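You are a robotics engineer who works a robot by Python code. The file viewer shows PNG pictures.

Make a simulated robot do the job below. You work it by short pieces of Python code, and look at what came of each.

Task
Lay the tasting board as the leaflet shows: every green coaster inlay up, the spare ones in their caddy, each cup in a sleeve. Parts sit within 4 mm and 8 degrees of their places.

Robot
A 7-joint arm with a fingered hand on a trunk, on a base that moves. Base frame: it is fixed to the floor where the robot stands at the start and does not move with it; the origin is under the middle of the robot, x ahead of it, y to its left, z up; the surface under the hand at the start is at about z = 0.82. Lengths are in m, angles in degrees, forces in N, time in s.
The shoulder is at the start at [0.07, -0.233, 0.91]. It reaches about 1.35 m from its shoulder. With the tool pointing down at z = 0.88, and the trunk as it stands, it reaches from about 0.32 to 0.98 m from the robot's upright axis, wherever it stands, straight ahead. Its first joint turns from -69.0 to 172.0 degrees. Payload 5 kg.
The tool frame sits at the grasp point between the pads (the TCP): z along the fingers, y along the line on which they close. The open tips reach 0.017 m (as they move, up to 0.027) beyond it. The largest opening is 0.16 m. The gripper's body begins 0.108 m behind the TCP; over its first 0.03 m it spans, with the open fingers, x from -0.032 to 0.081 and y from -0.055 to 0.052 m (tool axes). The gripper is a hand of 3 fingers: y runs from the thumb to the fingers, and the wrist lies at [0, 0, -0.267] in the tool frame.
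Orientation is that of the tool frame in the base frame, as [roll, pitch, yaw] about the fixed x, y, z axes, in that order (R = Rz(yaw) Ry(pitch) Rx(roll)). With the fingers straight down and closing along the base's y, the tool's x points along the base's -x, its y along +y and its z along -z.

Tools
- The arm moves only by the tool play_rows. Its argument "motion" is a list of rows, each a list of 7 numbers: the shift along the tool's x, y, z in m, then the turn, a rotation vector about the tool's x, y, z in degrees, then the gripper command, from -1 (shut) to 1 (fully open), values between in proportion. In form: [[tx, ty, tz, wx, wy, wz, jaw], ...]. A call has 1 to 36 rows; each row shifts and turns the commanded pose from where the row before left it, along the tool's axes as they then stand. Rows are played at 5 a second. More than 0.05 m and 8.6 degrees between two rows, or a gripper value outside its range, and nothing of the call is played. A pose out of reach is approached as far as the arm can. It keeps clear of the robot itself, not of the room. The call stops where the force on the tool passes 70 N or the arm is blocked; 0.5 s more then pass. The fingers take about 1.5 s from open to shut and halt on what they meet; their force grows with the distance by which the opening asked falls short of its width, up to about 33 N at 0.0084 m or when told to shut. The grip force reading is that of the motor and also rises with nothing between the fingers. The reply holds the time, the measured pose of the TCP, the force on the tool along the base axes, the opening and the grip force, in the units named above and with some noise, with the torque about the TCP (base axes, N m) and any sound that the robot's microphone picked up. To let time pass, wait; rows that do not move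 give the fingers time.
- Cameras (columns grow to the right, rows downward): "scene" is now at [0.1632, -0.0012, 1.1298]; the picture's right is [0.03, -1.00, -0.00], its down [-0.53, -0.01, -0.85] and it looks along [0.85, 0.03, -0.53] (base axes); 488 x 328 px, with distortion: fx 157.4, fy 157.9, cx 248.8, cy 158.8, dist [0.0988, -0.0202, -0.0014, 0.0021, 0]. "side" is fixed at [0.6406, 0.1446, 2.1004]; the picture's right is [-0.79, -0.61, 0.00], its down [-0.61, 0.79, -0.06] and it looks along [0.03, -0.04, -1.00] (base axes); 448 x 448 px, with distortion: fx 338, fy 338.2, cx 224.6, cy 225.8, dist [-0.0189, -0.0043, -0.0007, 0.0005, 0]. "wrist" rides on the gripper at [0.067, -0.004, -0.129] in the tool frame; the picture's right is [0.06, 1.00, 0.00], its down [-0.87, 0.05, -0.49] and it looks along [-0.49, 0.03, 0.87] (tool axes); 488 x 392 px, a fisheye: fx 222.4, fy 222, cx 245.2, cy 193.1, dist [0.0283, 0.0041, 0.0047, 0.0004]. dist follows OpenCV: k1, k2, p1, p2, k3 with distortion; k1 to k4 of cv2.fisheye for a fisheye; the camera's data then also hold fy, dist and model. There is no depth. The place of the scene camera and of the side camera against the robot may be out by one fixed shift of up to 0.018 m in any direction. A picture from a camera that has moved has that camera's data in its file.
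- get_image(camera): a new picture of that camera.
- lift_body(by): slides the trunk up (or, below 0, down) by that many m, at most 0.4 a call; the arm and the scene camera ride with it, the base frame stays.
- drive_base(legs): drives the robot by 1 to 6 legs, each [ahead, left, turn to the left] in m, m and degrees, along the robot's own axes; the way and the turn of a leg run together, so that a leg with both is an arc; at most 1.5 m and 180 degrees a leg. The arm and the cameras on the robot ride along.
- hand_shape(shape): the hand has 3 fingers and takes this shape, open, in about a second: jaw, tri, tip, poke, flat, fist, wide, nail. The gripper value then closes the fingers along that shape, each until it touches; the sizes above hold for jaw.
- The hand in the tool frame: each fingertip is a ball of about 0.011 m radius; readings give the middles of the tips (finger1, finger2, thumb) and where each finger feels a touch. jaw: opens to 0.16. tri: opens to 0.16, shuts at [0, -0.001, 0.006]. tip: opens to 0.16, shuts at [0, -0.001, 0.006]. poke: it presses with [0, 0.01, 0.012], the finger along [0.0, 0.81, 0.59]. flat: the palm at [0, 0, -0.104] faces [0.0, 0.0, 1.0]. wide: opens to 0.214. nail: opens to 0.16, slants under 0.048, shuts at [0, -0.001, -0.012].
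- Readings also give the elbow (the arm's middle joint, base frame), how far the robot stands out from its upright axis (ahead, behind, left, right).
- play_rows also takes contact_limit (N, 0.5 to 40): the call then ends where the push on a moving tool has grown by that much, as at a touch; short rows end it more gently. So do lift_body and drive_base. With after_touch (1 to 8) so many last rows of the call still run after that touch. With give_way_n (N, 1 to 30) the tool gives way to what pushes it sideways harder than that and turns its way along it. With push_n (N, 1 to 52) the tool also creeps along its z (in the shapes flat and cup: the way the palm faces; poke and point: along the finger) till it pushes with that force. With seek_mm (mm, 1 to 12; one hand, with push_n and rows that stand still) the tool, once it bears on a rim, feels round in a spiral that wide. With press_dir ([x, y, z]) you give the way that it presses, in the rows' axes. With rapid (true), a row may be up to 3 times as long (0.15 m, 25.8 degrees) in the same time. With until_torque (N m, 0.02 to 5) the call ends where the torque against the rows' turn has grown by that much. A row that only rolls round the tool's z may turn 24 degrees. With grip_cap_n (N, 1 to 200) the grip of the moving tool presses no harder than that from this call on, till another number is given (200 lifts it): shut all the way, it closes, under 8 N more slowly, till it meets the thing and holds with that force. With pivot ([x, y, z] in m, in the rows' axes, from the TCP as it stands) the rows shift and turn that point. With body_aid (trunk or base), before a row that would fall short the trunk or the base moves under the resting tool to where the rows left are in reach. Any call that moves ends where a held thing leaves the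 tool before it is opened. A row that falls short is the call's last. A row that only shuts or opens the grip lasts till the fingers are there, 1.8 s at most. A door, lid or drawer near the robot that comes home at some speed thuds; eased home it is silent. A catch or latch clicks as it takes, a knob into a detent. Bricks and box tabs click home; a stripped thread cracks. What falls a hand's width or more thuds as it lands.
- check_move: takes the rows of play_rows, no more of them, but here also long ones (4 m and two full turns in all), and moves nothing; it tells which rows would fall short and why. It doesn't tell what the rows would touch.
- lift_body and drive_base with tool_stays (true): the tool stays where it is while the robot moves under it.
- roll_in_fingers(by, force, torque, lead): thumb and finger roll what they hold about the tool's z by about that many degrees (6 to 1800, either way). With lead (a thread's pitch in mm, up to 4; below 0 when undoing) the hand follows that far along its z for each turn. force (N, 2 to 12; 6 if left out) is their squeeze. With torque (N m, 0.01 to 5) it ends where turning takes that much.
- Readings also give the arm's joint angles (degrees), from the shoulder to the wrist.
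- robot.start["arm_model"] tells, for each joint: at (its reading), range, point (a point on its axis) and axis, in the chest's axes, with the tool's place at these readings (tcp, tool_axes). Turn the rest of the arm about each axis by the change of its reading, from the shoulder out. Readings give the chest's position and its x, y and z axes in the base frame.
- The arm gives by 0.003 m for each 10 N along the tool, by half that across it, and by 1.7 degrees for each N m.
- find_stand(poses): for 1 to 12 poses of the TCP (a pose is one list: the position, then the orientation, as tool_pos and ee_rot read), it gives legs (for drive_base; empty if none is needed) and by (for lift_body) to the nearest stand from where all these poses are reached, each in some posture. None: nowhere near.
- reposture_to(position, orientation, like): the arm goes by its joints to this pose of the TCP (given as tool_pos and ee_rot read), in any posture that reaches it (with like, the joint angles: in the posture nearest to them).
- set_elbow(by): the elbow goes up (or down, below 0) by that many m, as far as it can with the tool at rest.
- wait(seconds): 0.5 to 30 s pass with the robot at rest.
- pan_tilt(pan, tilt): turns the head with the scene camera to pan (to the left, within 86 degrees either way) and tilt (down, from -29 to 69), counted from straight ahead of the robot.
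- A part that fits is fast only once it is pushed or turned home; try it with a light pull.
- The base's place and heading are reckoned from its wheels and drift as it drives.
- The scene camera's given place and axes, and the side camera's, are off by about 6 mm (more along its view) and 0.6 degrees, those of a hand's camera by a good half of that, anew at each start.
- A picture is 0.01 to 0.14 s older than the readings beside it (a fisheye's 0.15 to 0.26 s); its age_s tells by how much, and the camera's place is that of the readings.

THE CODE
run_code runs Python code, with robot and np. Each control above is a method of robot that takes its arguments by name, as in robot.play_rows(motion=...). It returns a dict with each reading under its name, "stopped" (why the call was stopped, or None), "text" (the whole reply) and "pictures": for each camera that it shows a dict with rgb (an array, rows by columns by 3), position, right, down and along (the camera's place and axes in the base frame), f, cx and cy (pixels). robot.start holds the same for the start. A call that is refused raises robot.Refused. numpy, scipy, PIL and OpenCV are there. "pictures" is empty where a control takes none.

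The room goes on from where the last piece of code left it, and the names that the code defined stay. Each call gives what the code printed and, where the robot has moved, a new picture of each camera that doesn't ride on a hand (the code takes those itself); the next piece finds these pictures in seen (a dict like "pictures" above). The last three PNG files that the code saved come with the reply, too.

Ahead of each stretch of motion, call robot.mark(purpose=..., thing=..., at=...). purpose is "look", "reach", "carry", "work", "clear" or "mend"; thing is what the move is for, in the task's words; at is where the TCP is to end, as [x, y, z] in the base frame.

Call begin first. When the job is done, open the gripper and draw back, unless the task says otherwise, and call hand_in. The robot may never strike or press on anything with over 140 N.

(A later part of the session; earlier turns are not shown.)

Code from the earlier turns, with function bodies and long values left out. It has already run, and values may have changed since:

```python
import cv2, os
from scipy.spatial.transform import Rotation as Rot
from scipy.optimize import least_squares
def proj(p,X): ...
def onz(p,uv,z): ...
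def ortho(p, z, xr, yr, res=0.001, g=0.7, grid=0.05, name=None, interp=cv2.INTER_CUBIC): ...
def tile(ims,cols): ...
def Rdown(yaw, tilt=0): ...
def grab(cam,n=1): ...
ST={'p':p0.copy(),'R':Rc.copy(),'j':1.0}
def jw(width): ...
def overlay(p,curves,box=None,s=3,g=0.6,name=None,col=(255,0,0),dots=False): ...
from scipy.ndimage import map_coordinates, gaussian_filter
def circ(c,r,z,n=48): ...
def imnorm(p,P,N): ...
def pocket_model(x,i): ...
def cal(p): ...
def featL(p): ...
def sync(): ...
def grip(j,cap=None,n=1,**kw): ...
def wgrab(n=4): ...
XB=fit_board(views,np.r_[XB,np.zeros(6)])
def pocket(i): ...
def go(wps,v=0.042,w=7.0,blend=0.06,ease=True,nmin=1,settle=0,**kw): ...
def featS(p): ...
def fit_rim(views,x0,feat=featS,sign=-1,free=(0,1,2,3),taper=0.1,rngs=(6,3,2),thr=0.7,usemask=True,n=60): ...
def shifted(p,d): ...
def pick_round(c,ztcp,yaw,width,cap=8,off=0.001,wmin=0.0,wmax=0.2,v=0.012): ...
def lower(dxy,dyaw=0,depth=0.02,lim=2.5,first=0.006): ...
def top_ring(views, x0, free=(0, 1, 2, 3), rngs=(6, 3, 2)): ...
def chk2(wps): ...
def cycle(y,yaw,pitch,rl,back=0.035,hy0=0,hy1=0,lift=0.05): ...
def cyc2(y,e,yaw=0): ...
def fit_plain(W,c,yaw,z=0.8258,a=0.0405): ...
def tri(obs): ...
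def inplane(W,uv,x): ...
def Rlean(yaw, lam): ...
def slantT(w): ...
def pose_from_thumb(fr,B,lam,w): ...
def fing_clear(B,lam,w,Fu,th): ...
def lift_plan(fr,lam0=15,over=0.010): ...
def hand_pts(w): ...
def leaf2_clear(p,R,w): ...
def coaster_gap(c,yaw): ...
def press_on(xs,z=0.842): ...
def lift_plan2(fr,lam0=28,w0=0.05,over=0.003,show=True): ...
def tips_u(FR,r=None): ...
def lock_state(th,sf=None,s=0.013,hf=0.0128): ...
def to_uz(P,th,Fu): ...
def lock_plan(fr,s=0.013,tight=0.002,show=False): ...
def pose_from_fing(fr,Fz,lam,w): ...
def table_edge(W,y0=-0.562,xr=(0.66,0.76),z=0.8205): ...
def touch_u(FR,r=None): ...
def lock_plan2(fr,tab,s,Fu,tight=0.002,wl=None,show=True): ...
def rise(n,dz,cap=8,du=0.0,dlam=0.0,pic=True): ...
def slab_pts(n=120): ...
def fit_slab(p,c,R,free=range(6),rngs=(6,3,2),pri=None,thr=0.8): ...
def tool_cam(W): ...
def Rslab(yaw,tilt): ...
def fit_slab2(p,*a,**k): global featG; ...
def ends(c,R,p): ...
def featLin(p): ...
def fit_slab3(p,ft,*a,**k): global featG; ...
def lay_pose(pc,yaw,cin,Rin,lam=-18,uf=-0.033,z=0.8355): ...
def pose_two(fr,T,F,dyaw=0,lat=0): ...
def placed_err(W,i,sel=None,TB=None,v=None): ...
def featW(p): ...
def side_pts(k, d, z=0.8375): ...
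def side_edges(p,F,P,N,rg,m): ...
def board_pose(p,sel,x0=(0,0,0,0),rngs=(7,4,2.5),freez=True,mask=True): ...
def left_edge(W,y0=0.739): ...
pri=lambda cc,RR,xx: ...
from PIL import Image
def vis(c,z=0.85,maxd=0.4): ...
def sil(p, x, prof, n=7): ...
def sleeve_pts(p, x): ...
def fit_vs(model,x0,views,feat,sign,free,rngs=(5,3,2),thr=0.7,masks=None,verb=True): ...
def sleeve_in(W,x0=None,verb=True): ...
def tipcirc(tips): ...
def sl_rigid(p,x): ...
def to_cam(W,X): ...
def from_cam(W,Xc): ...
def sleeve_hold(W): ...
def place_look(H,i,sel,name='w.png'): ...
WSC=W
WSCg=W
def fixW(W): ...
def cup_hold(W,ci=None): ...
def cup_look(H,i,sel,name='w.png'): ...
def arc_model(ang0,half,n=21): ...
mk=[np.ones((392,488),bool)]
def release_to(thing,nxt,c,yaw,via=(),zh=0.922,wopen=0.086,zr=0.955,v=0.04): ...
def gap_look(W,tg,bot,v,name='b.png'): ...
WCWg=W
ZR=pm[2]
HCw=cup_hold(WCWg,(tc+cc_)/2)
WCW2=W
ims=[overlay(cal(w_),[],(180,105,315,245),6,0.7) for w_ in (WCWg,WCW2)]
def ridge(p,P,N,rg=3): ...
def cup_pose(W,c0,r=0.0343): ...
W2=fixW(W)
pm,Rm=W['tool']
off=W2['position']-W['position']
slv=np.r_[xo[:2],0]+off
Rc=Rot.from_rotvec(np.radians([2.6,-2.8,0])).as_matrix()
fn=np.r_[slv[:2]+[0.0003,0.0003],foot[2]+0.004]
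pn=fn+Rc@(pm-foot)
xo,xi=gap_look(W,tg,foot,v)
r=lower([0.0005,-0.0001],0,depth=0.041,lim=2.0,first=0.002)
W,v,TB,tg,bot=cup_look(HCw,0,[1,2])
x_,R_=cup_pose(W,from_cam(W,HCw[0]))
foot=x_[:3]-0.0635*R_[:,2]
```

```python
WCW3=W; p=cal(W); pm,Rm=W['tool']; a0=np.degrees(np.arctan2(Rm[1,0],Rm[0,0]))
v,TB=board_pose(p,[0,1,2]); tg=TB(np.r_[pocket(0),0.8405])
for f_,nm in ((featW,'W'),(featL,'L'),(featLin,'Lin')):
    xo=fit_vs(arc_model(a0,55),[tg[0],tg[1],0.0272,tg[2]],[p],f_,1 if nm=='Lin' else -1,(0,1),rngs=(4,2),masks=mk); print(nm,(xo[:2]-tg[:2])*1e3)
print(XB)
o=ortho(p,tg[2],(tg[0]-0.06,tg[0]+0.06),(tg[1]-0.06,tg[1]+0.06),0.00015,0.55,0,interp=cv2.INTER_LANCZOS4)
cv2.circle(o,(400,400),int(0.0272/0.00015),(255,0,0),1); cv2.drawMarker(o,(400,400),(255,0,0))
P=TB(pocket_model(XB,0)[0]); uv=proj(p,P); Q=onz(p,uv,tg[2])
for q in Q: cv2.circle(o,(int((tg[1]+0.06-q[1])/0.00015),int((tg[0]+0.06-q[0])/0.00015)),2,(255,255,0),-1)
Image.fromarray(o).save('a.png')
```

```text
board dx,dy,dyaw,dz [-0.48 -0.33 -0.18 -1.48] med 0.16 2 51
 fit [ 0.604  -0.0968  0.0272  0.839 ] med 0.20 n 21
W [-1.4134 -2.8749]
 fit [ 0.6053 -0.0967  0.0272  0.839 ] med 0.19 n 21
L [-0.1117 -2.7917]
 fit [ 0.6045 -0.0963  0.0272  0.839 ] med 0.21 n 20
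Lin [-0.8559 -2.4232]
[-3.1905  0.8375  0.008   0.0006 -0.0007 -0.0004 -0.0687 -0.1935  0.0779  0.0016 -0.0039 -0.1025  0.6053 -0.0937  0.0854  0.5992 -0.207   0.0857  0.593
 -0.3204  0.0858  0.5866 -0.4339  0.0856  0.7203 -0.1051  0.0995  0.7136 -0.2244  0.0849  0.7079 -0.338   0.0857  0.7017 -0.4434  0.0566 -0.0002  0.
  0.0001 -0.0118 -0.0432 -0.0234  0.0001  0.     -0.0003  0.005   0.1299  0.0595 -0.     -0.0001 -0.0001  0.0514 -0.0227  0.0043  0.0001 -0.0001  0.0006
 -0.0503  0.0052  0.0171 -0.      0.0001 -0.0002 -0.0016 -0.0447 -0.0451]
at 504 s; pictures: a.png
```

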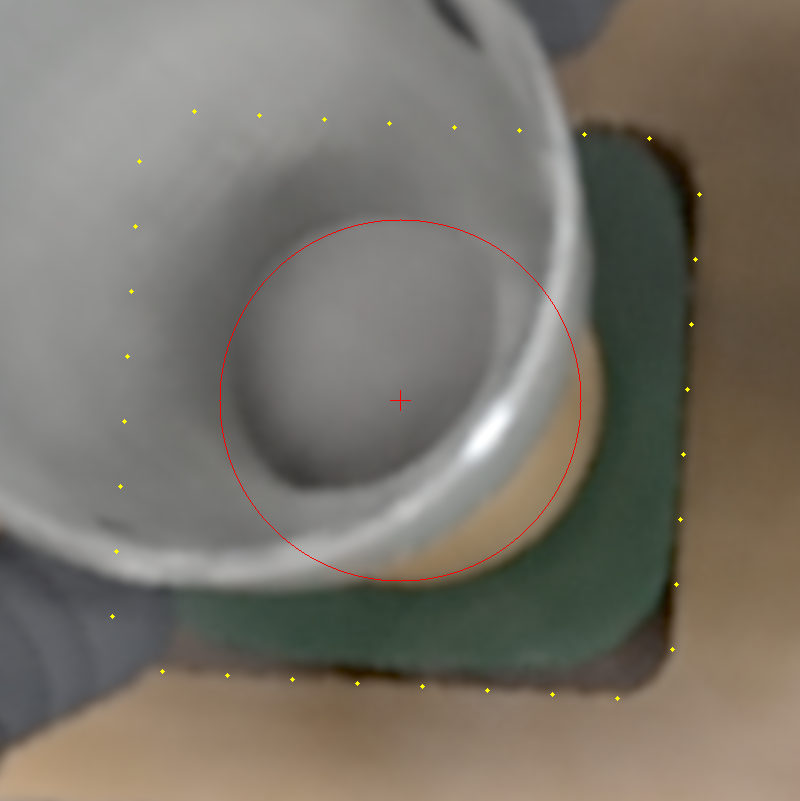

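```python
def sleeve_check(i,sel,H,name='a.png'):
    W=wgrab(4); p=cal(W); pm,Rm=W['tool']; a0=np.degrees(np.arctan2(Rm[1,0],Rm[0,0]))
    v,TB=board_pose(p,sel); tg=TB(np.r_[pocket(i),0.8405])
    for f_,nm in ((featL,'L'),(featLin,'Lin')):
        xo=fit_vs(arc_model(a0,55),[tg[0],tg[1],0.0272,tg[2]],[p],f_,1 if nm=='Lin' else -1,(0,1),rngs=(4,2),masks=mk,verb=False); print(' sleeve',nm,np.round((xo[:2]-tg[:2])*1e3,1))
    if H is not None:
        x_,R_=cup_pose(W,from_cam(W,H[0])); print(' cup foot',np.round((x_[:3]-0.0635*R_[:,2]-tg)*1e3,1),'rim',np.round((x_[:3]-tg)*1e3,1))
    o=ortho(p,tg[2],(tg[0]-0.06,tg[0]+0.06),(tg[1]-0.06,tg[1]+0.06),0.00015,0.55,0,interp=cv2.INTER_LANCZOS4)
    cv2.circle(o,(400,400),int(0.0272/0.00015),(255,0,0),1); cv2.drawMarker(o,(400,400),(255,0,0))
    P=TB(pocket_model(XB,i)[0]); uv=proj(p,P); Q=onz(p,uv,tg[2])
    for q in Q: cv2.circle(o,(int((tg[1]+0.06-q[1])/0.00015),int((tg[0]+0.06-q[0])/0.00015)),2,(255,255,0),-1)
    Image.fromarray(o).save(name); return W
robot.mark(purpose="mend",thing="sleeve",at=[0.608,-0.0935,0.903])
sync(); p0=ST['p'].copy()
r=go([(p0+[0,0,0.0025],),(p0+[0.0018,0.0023,0.0025],)],v=0.0015,blend=0.0005,ease=False,settle=2)
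W=sleeve_check(0,[0,1,2],HCw)
```

```text
t505.7 stop: None pos [ 0.6078 -0.0941  0.9049] dp(mm) [-0.3 -0.9  0.6] dR [-0. -0.  0.] F [-0.7, 0.2, -0.5] w 0.0603 gf 9.9 q [  72   98 -108  121  -54  -15   -3]
 board dx,dy,dyaw,dz [ 0.01 -1.48 -0.11 -0.53] med 0.1 2 49
 sleeve L [ 0.5 -1.1]
 sleeve Lin [ 0.3 -1.4]
rim [ 0.6063 -0.0952  0.9107] tilt [ 0.5 -1. ] axis in tool [-2.8  0.1] med 0.18 58 foot [ 0.6075 -0.0946  0.8472]
 cup foot [1.8 0.5 7.2] rim [ 0.7 -0.1 70.7]
at 506 s; pictures: scene, side, a.png
```

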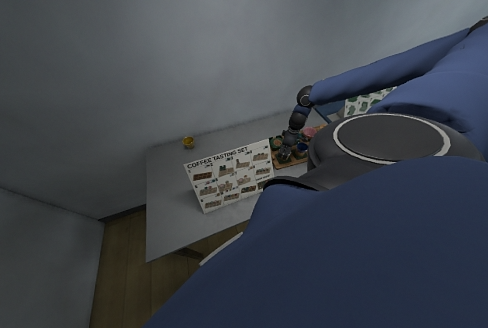

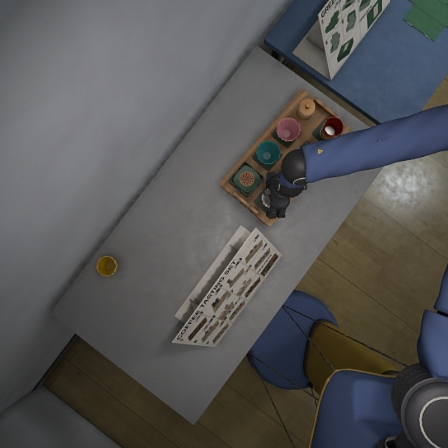

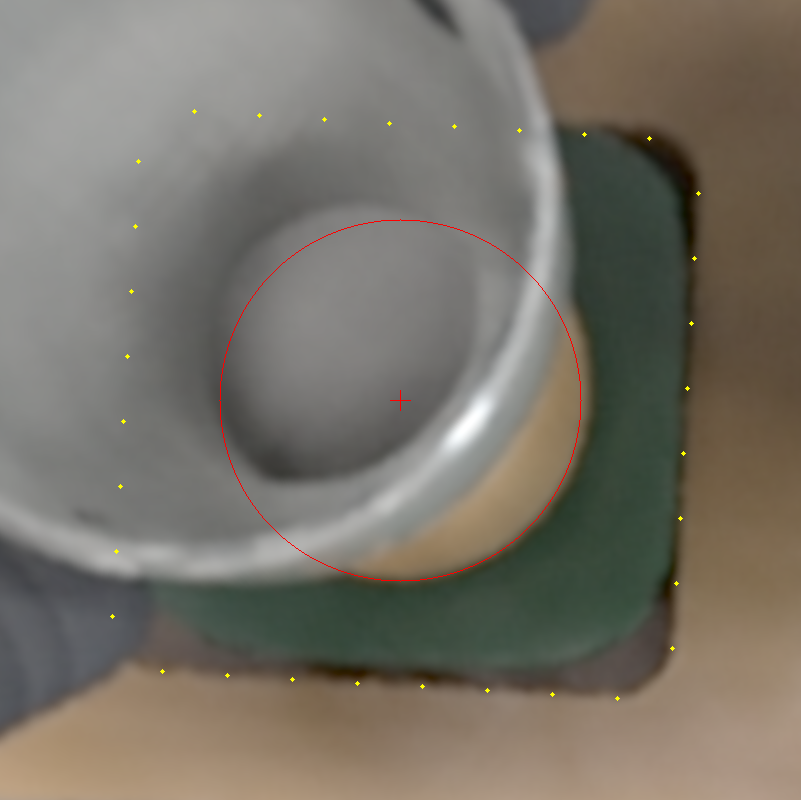

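```python
robot.mark(purpose="carry",thing="white cup",at=[0.607,-0.095,0.902])
r=lower([-0.0005,-0.0008],0,depth=0.008,lim=2.0,first=0.001)
print('rise',r['tool_pos'][2]-ZR)
W=sleeve_check(0,[0,1,2],HCw,'b.png')
```

```text
t507.5 stop: stopped in row 3: the force on the tool changed by as much as was asked; the commanded pose now lies on the row's line, as far along as the tool got pos [ 0.6076 -0.0945  0.903 ] dp(mm) [0.3 0.4 6.1] dR [-0. -0.  0.] F [0.7, -0.9, -0.1] w 0.0603 gf 9.9 q [  72   98 -108  120  -53  -15   -4]
rise 0.0242
 board dx,dy,dyaw,dz [-0.76 -1.12 -0.04  0.58] med 0.14 2 54
 sleeve L [ 0.2 -0.7]
 sleeve Lin [-0.1 -1. ]
rim [ 0.6053 -0.0948  0.9078] tilt [ 0.5 -0.8] axis in tool [-3. -0.] med 0.23 58 foot [ 0.6062 -0.0943  0.8443]
 cup foot [1.5 0.5 3.2] rim [ 0.7 -0.  66.7]
at 507 s; pictures: scene, side, b.png
```

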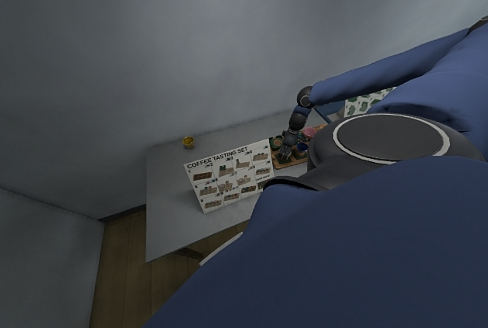

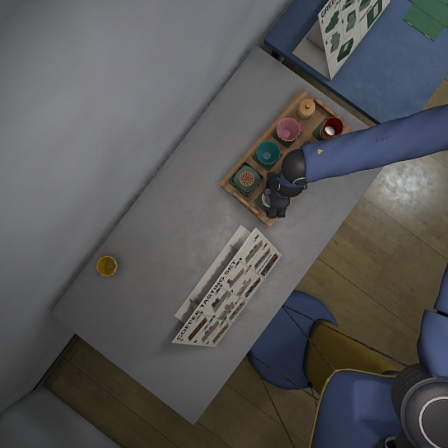

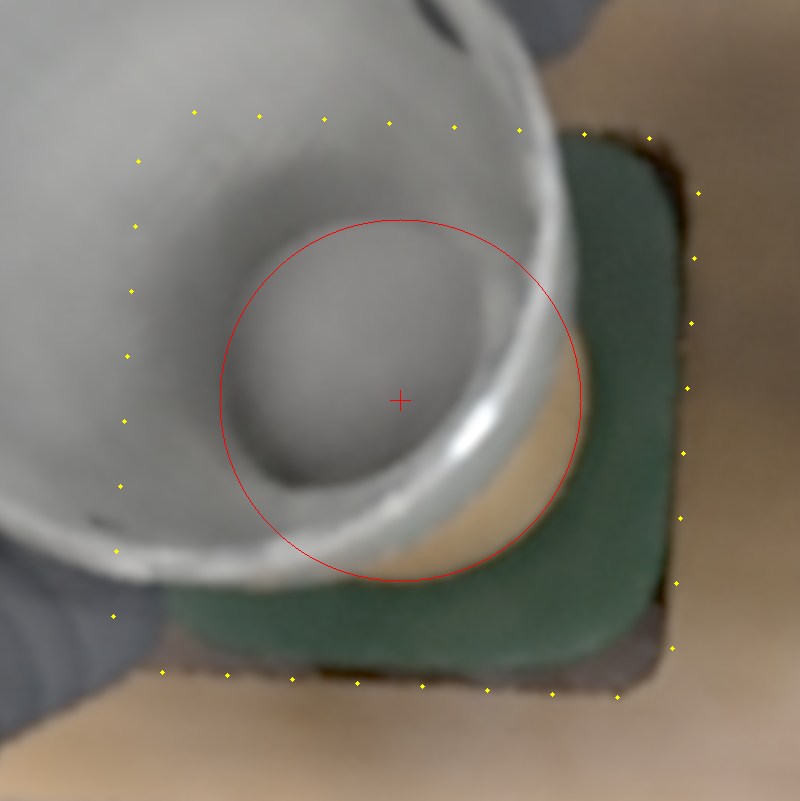

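```python
xy=top_ring([cal(fixW(WSC)),cal(fixW(WSCg))],[0.9245,0.4567,0.0343,0.883],free=(0,1),rngs=(6,3,2))
cy=xy[:2]
WA1,W=release_to("white cup","yellow cup",cy,20,via=[([0.79,0.04,0.965],Rdown(37),jw(0.092)),([cy[0]-0.012,cy[1]-0.04,0.955],Rdown(20),jw(0.094))],zr=0.96,v=0.045)
WCY=W; p=cal(fixW(W))
xy2=fit_rim([p],[cy[0],cy[1],0.035,0.883],featS,-1,(0,1,2),taper=0.5,rngs=(10,5,3,2))
xy3=top_ring([p],[cy[0],cy[1],0.0343,0.883],free=(0,1,2),rngs=(6,3,2))
Image.fromarray(overlay(p,[circ(xy2,xy2[2],xy2[3])[0],circ(xy2,0.0225,0.8195)[0]],None,2,0.7,dots=True)).save('w.png')
```

```text
top ring [0.9238 0.4537 0.0343 0.883 ] med 0.47 n 59
t508.6 stop: None pos [ 0.6075 -0.0945  0.9032] dp(mm) [-0.1  0.   0.2] dR [0. 0. 0.] F [0.6, 0.1, 0.4] w 0.0847 gf 0.1 q [  72   98 -108  120  -53  -15   -4]
19 every row is in reach
fingertips at the last pose, as now bent (base frame): [[0.89, 0.5, 0.915], [0 [[0.608, -0.094, 0.914], [0.608, -0.094, 0.945], [0.636, -0.074, 0.961], [0.67, -0.049, 0.962]]
t510.3 stop: None pos [ 0.6369 -0.0724  0.9597] dp(mm) [ 1.1  1.3 -1.1] dR [0.2 0.  0.3] F [-0.1, -0.3, 0.5] w 0.0881 gf 0.0 q [  74   97 -100  122  -63  -12    2]
t514.6 stop: None pos [0.9215 0.4543 0.9219] dp(mm) [-2.3  0.6 -0.1] dR [ 0.3 -0.2  0.4] F [0.7, -0.2, 1.4] w 0.0925 gf 0.2 q [  82   33 -103   73  -72   -2   45]
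 rim [0.9234 0.4528 0.0359 0.883 ] med 0.28 n 33
 top ring [0.9233 0.4527 0.0342 0.883 ] med 0.17 n 39
at 515 s; pictures: scene, side, a.png, w.png
```

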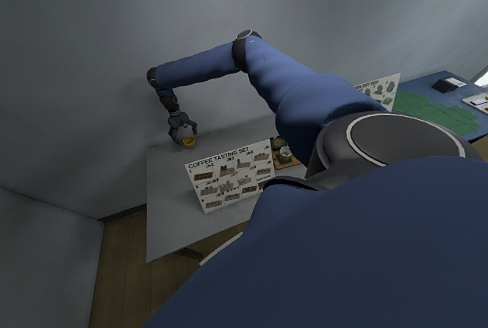

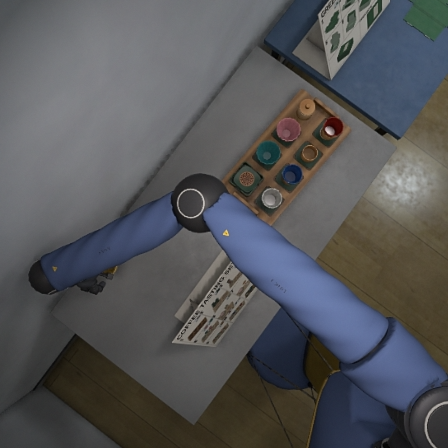

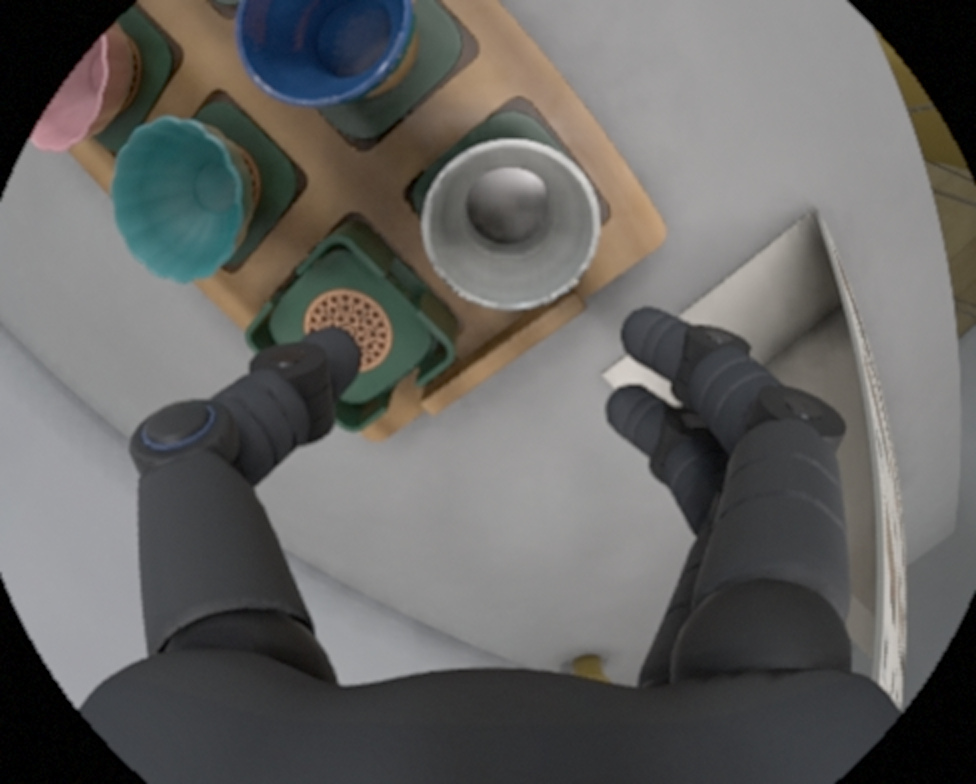

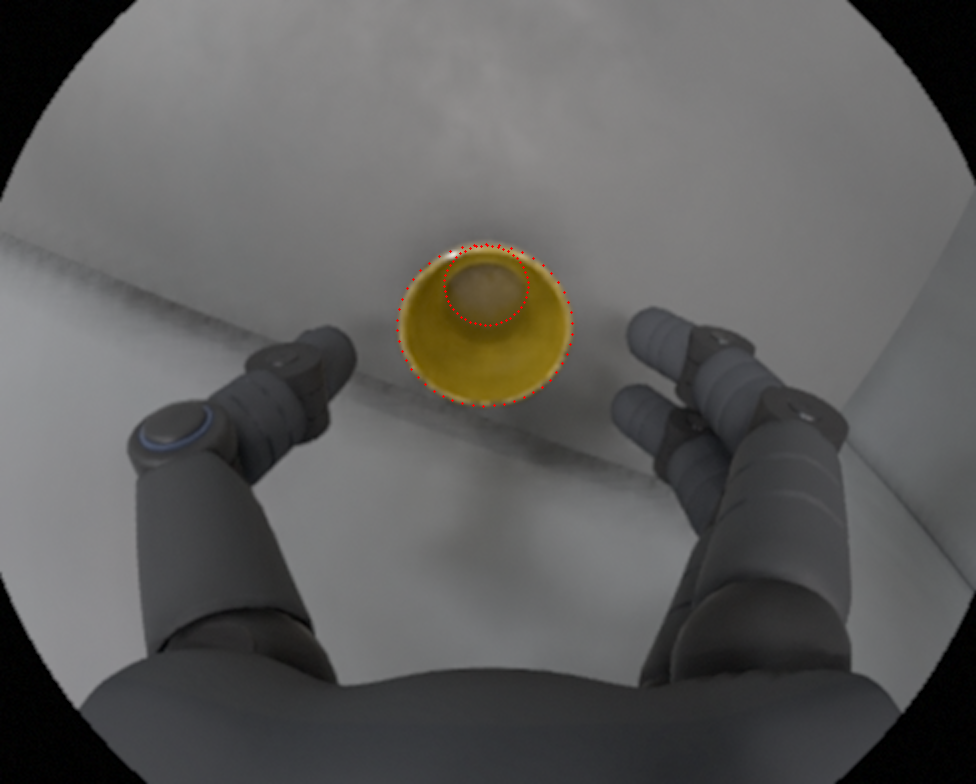

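```python
r=pick_round([0.9233,0.4527],0.877,20,0.090,cap=10,wmin=0.055,wmax=0.075)
W=wgrab(4); WCYg=W; W2=fixW(W); p=cal(W2); pm,Rm=W['tool']
tc,tr=tipcirc(W['tips']); print('tips',tc*1e3,tr)
c=pm+Rm@np.r_[tc,-0.005]
xb=top_ring([p],[c[0],c[1],0.034,0.883],free=(0,1,2),rngs=(5,3,2))
cc_=(Rm.T@(np.r_[xb[:2],xb[3]]-pm))[:2]; print(np.round(cc_*1e3,1)); ZR=pm[2]
HCy=cup_hold(WCYg,cc_)
x_,R_=cup_pose(W,from_cam(W,HCy[0]))
t=pocket(2)
robot.mark(purpose="carry",thing="yellow cup",at=[float(t[0]),float(t[1]),0.90])
sync()
r=go([([0.918,0.44,0.945],Rdown(20)),([0.77,0.02,0.997],Rdown(33)),([t[0]+0.008,t[1]+0.012,0.997],Rdown(45)),([t[0]+0.001,t[1]-0.001,0.944],)],v=0.042,blend=0.035,settle=2)
W,v,TB,tg,bot=cup_look(HCy,2,[1,3])
x_,R_=cup_pose(W,from_cam(W,HCy[0])); foot=x_[:3]-0.0635*R_[:,2]
xo,xi=gap_look(W,tg,bot,v)
```

```text
t516.1 stop: None pos [0.9247 0.4518 0.8778] dp(mm) [1.1 0.  0.8] dR [-0.1  0.1 -0.2] F [-0.7, -0.4, 0.2] w 0.0895 gf 0.1 q [  80   32 -103   69  -69   -2   43]
t518.0 stop: None pos [0.9245 0.4516 0.8777] dp(mm) [ 0.9 -0.2  0.7] dR [-0.1 -0.  -0.2] F [0.7, -0.3, -0.2] w 0.0611 gf 10.5 q [  80   32 -103   69  -69   -2   43]
  [[0.0153, 0.041, 0.006], [-0.0148, 0.042, 0.0055], [-0.001, -0.0414, 0.0036]] [[0.0115, 0.0331, 0.0062], [-0.0112, 0.0346, 0.0065], [-0.001, -0.0318, 0.0042]] [-0.06, 0.02, 0.07]
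tips [-1.0813  1.4283] 0.042828353473778426
 top ring [0.9254 0.4529 0.0345 0.883 ] med 0.26 n 37
[-1.3  0.9]
rim [0.927  0.4521 0.8822] tilt [-0.1 -1.2] axis in tool [1.1 0.4] med 0.25 60 foot [0.9284 0.4521 0.8187]
t524.3 stop: None pos [ 0.5929 -0.3206  0.9454] dp(mm) [-1.1  0.8  1.4] dR [-0.1  0.4 -0.1] F [0.5, 0.4, -0.3] w 0.0606 gf 9.9 q [  78  111 -107  106  -62   -4  -27]
 board dx,dy,dyaw,dz [ 0.77  1.23  0.02 -1.02] med 0.12 11 46
top [ 0.5936 -0.3176  0.9507] bottom [ 0.5931 -0.3175  0.8872] target [ 0.5937 -0.3192  0.8735] err mm [-0.6  1.8 13.7]
rim [ 0.5941 -0.3177  0.9501] tilt [ 1.5 -0.3] axis in tool [ 1.6 -0.6] med 0.25 59 foot [ 0.5945 -0.316   0.8866]
 fit [ 0.594  -0.321   0.0278  0.8395] med 0.21 n 21
 fit [ 0.5953 -0.3187  0.0255  0.8735] med 0.08 n 21
at 524 s; pictures: scene, side, w.png, b.png
```

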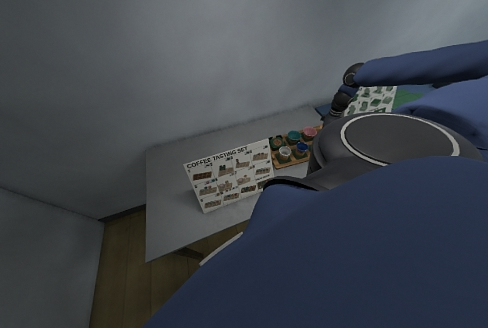

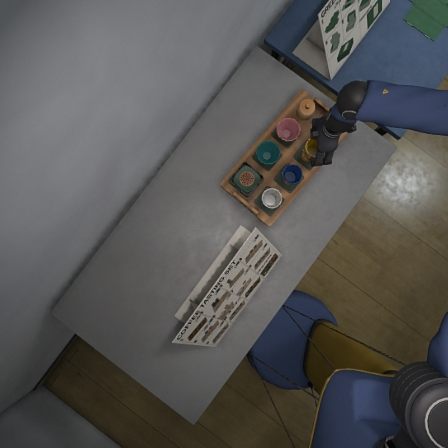

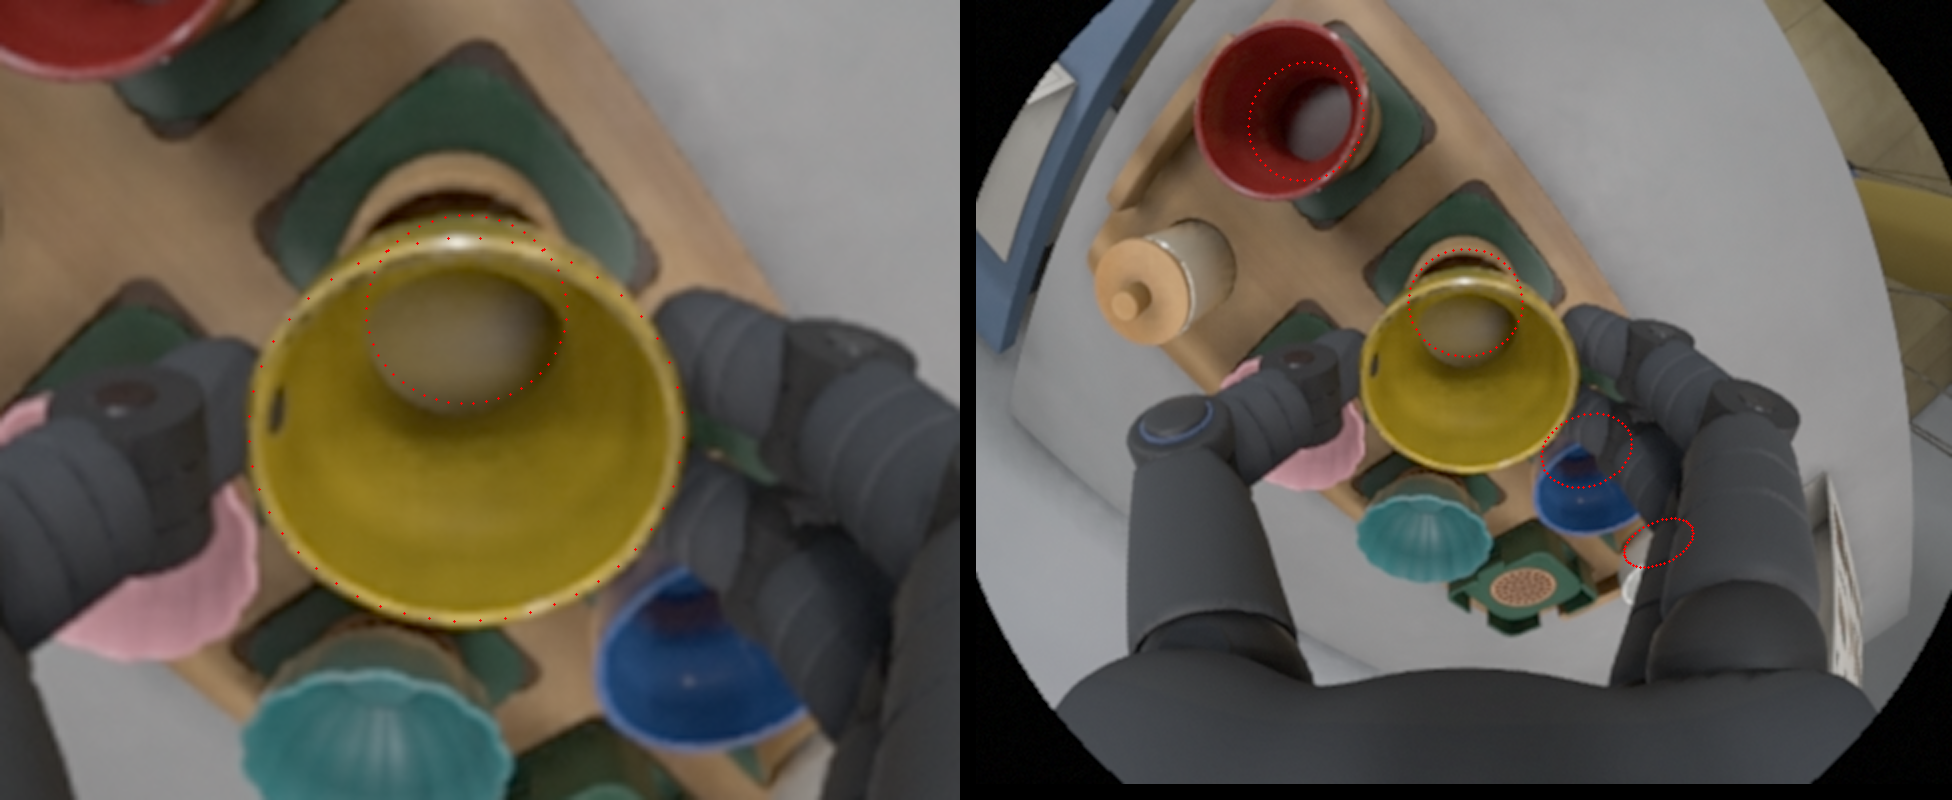

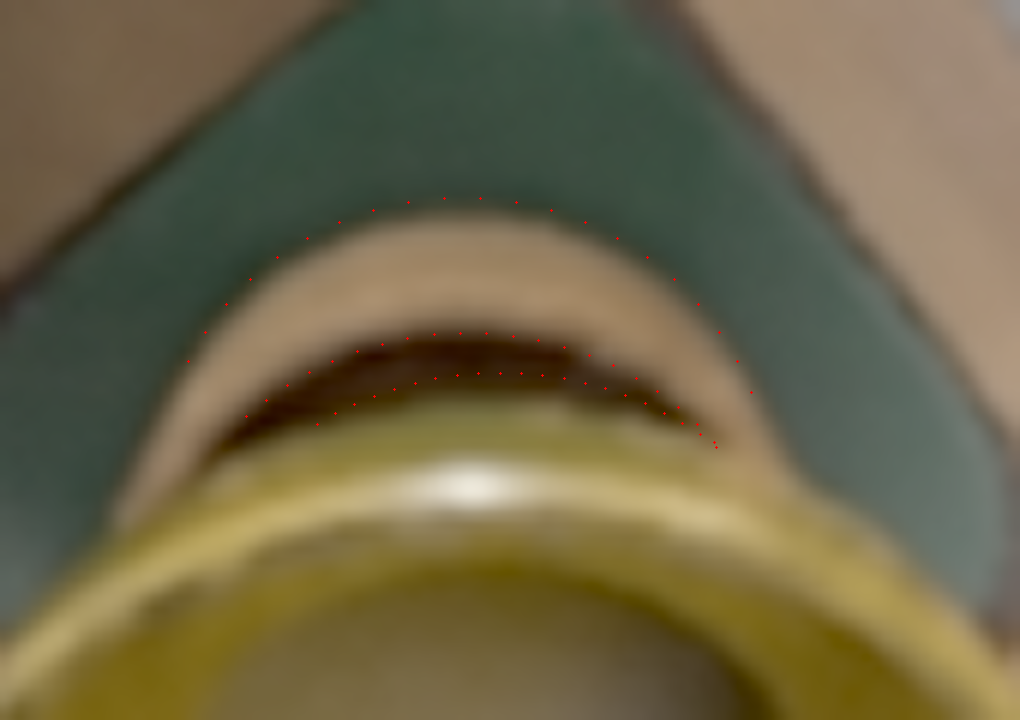

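```python
sync(); p0=ST['p'].copy()
r=go([(p0+[0.0016,-0.002,-0.0095],)],v=0.004,ease=False,settle=2)
W,v,TB,tg,bot=cup_look(HCy,2,[1,3])
x_,R_=cup_pose(W,from_cam(W,HCy[0])); foot=x_[:3]-0.0635*R_[:,2]
xo,xi=gap_look(W,tg,bot,v)
```

```text
t525.4 stop: None pos [ 0.595  -0.3226  0.9365] dp(mm) [0.5 0.  0.6] dR [ 0.  0. -0.] F [-0.5, -1.0, -0.3] w 0.0606 gf 10.0 q [  78  110 -108  105  -61   -4  -27]
 board dx,dy,dyaw,dz [ 0.49 -0.09  0.05 -1.68] med 0.08 7 51
top [ 0.5966 -0.3202  0.9409] bottom [ 0.5961 -0.3201  0.8774] target [ 0.5935 -0.3206  0.8728] err mm [2.6 0.5 4.6]
rim [ 0.5971 -0.3205  0.9403] tilt [ 1.8 -0.1] axis in tool [ 1.7 -1. ] med 0.24 59 foot [ 0.5972 -0.3185  0.8768]
 fit [ 0.5937 -0.3227  0.0278  0.8388] med 0.29 n 21
 fit [ 0.595  -0.3207  0.0255  0.8728] med 0.12 n 21
at 525 s; pictures: scene, side, w.png, b.png
```

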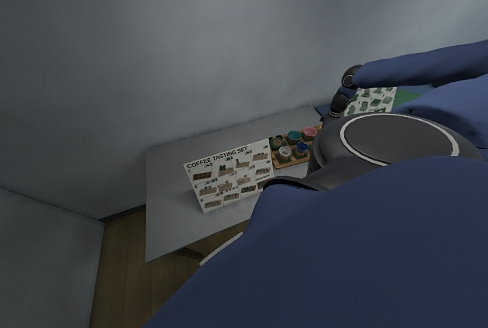

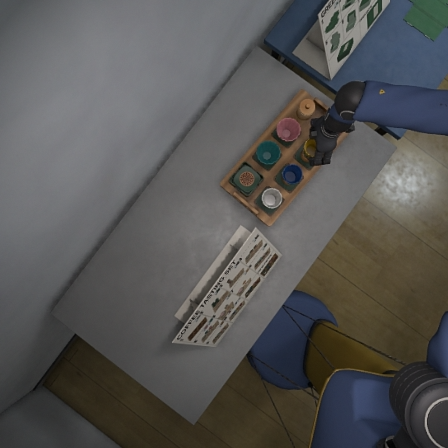

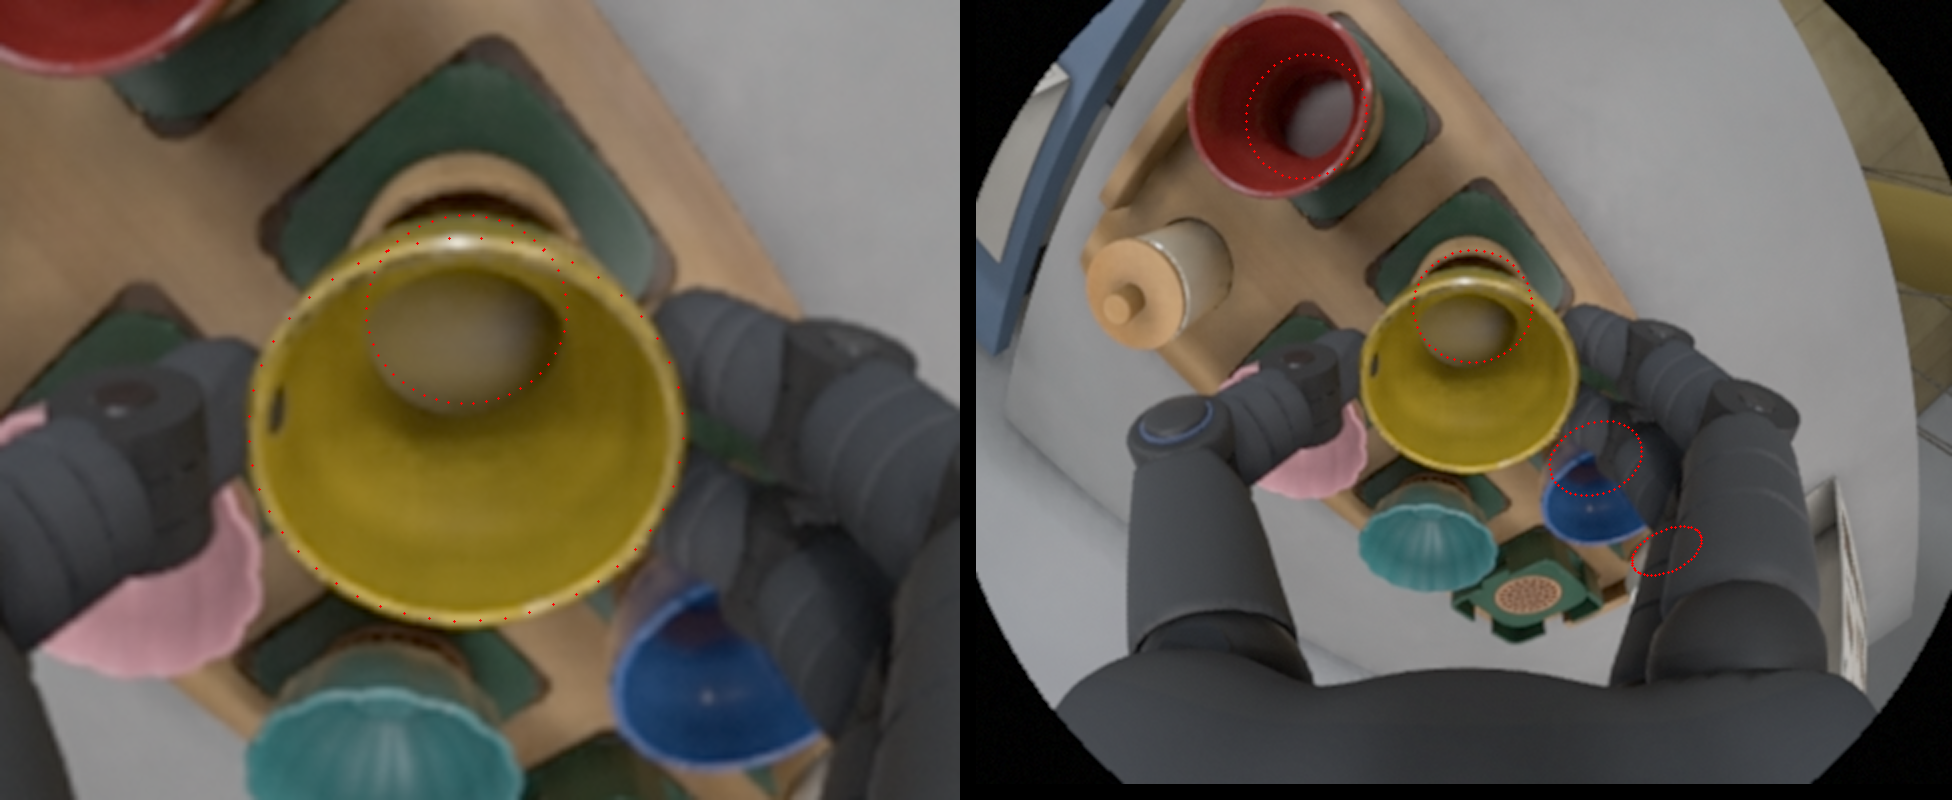

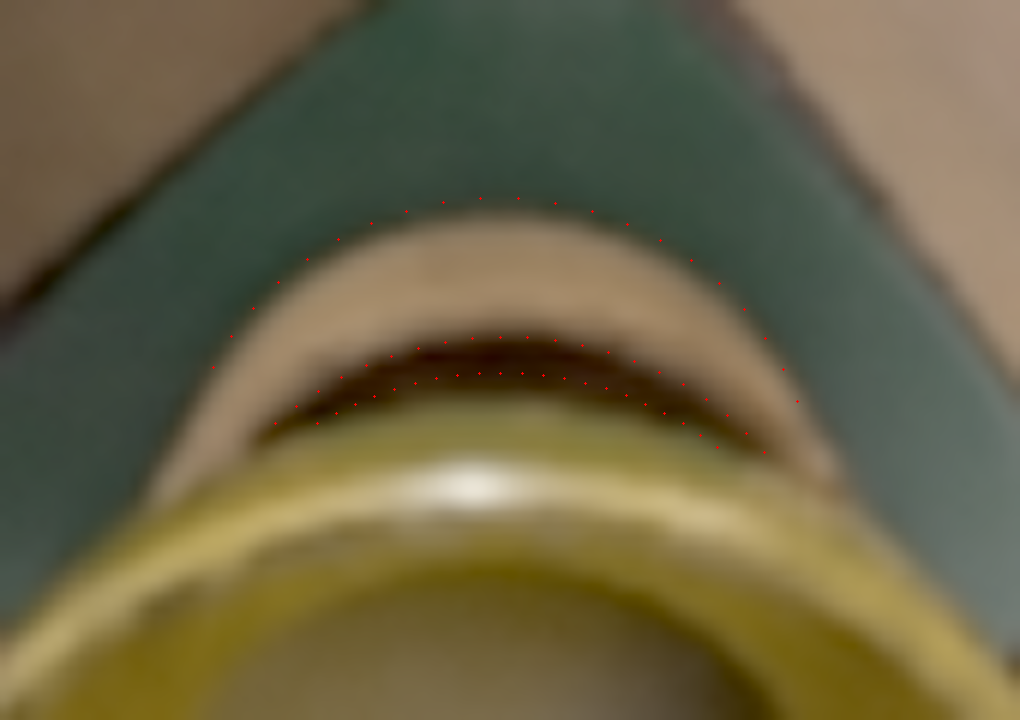

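```python
r=lower([-0.0016,-0.0014],0,depth=0.042,lim=2.0,first=0.0015)
print(r['stopped'],r['contact_force'],r['grip_width'],'rise',r['tool_pos'][2]-ZR)
W=sleeve_check(2,[1,2,3],HCy,'b.png')
Image.fromarray(overlay(cal(W),[],None,2,0.7)).save('w.png')
```

```text
t528.1 stop: stopped in row 11: the force on the tool changed by as much as was asked; the commanded pose now lies on the row's line, as far along as the tool got pos [ 0.5941 -0.3247  0.9017] dp(mm) [ 0.7 -0.7  7.2] dR [ 0.  0. -0.] F [0.2, 0.2, -0.8] w 0.0606 gf 9.3 q [  79  108 -114  103  -56   -4  -28]
stopped in row 11: the force on the tool changed by as much as was asked; the commanded pose now lies on the row's line, as far along as the tool got [0.2, 0.2, -0.8] 0.0606 rise 0.02399999999999991
 board dx,dy,dyaw,dz [ 1.4  -0.96  0.04 -0.68] med 0.13 14 48
 sleeve L [ 1.  -1.8]
 sleeve Lin [ 0.8 -2. ]
rim [ 0.5964 -0.3232  0.9064] tilt [ 1.8 -0. ] axis in tool [ 1.6 -1. ] med 0.28 60 foot [ 0.5965 -0.3212  0.8429]
 cup foot [2.1 0.2 3.1] rim [ 2.1 -1.7 66.6]
at 528 s; pictures: scene, side, b.png, w.png
```

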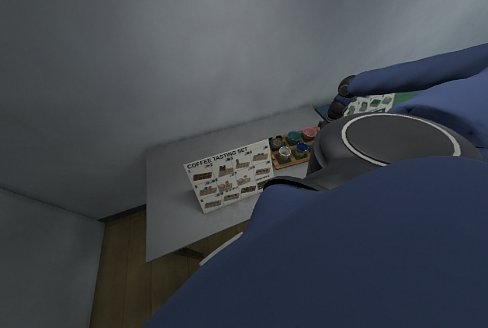

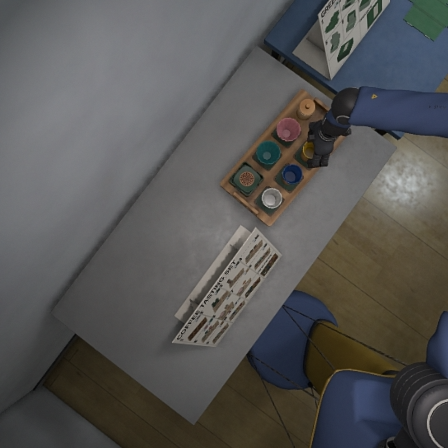

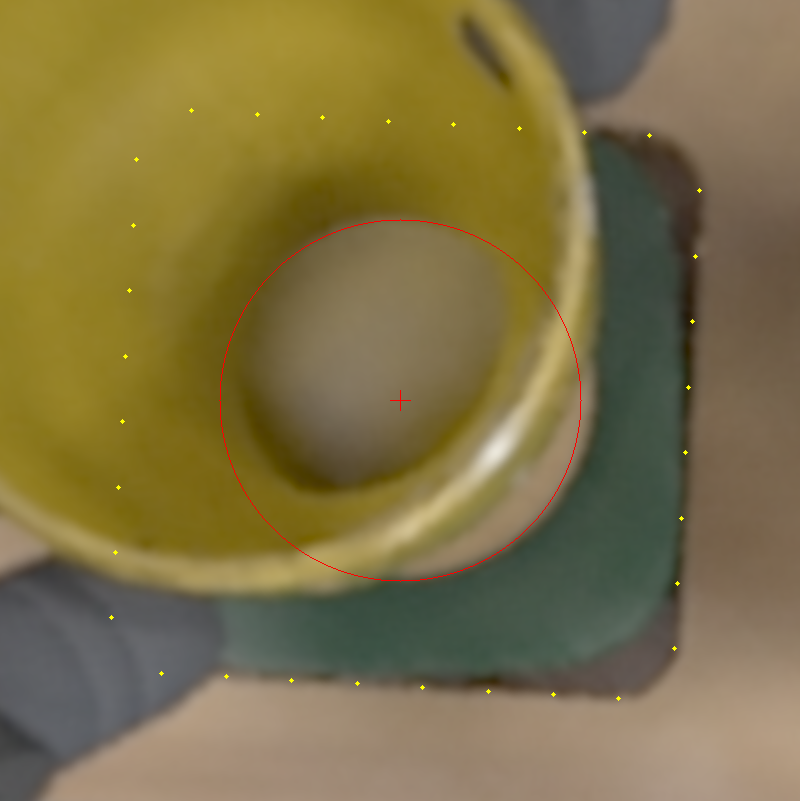

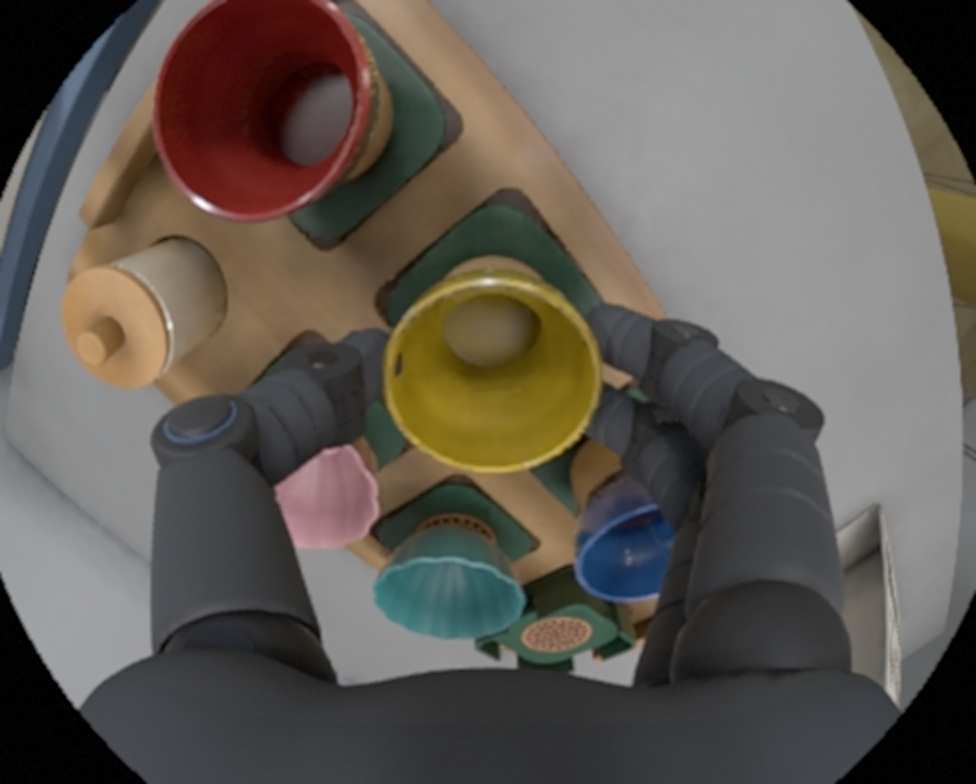

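```python
sync(); p0=ST['p'].copy(); R0=ST['R']
robot.mark(purpose="clear",thing="yellow cup",at=[0.68,-0.27,1.01])
r=grip(jw(0.084))
r=go([([p0[0],p0[1],0.965],R0,jw(0.086)),([0.68,-0.27,1.01],Rdown(10),1.0)],v=0.035,blend=0.02,settle=2)
W=wgrab(6); WEND=W
Image.fromarray(overlay(cal(W),[],None,3,0.7)).save('w.png')
S_end=grab('side',6)
Image.fromarray(overlay(S_end,[],(210,80,360,235),7,0.7)).save('a.png')
```

```text
t529.4 stop: None pos [ 0.5929 -0.3232  0.9015] dp(mm) [-1.2  1.5 -0.2] dR [0. 0. 0.] F [0.3, -0.3, -0.5] w 0.0829 gf 0.0 q [  79  108 -114  103  -56   -4  -28]
t532.3 stop: None pos [ 0.6774 -0.2687  1.0097] dp(mm) [-2.6  1.3 -0.3] dR [ 0.1 -0.3  0.3] F [-0.9, 0.3, 1.3] w 0.1601 gf 0.0 q [  84  105 -100  105  -74   -3   13]
at 532 s; pictures: scene, side, w.png, a.png
```

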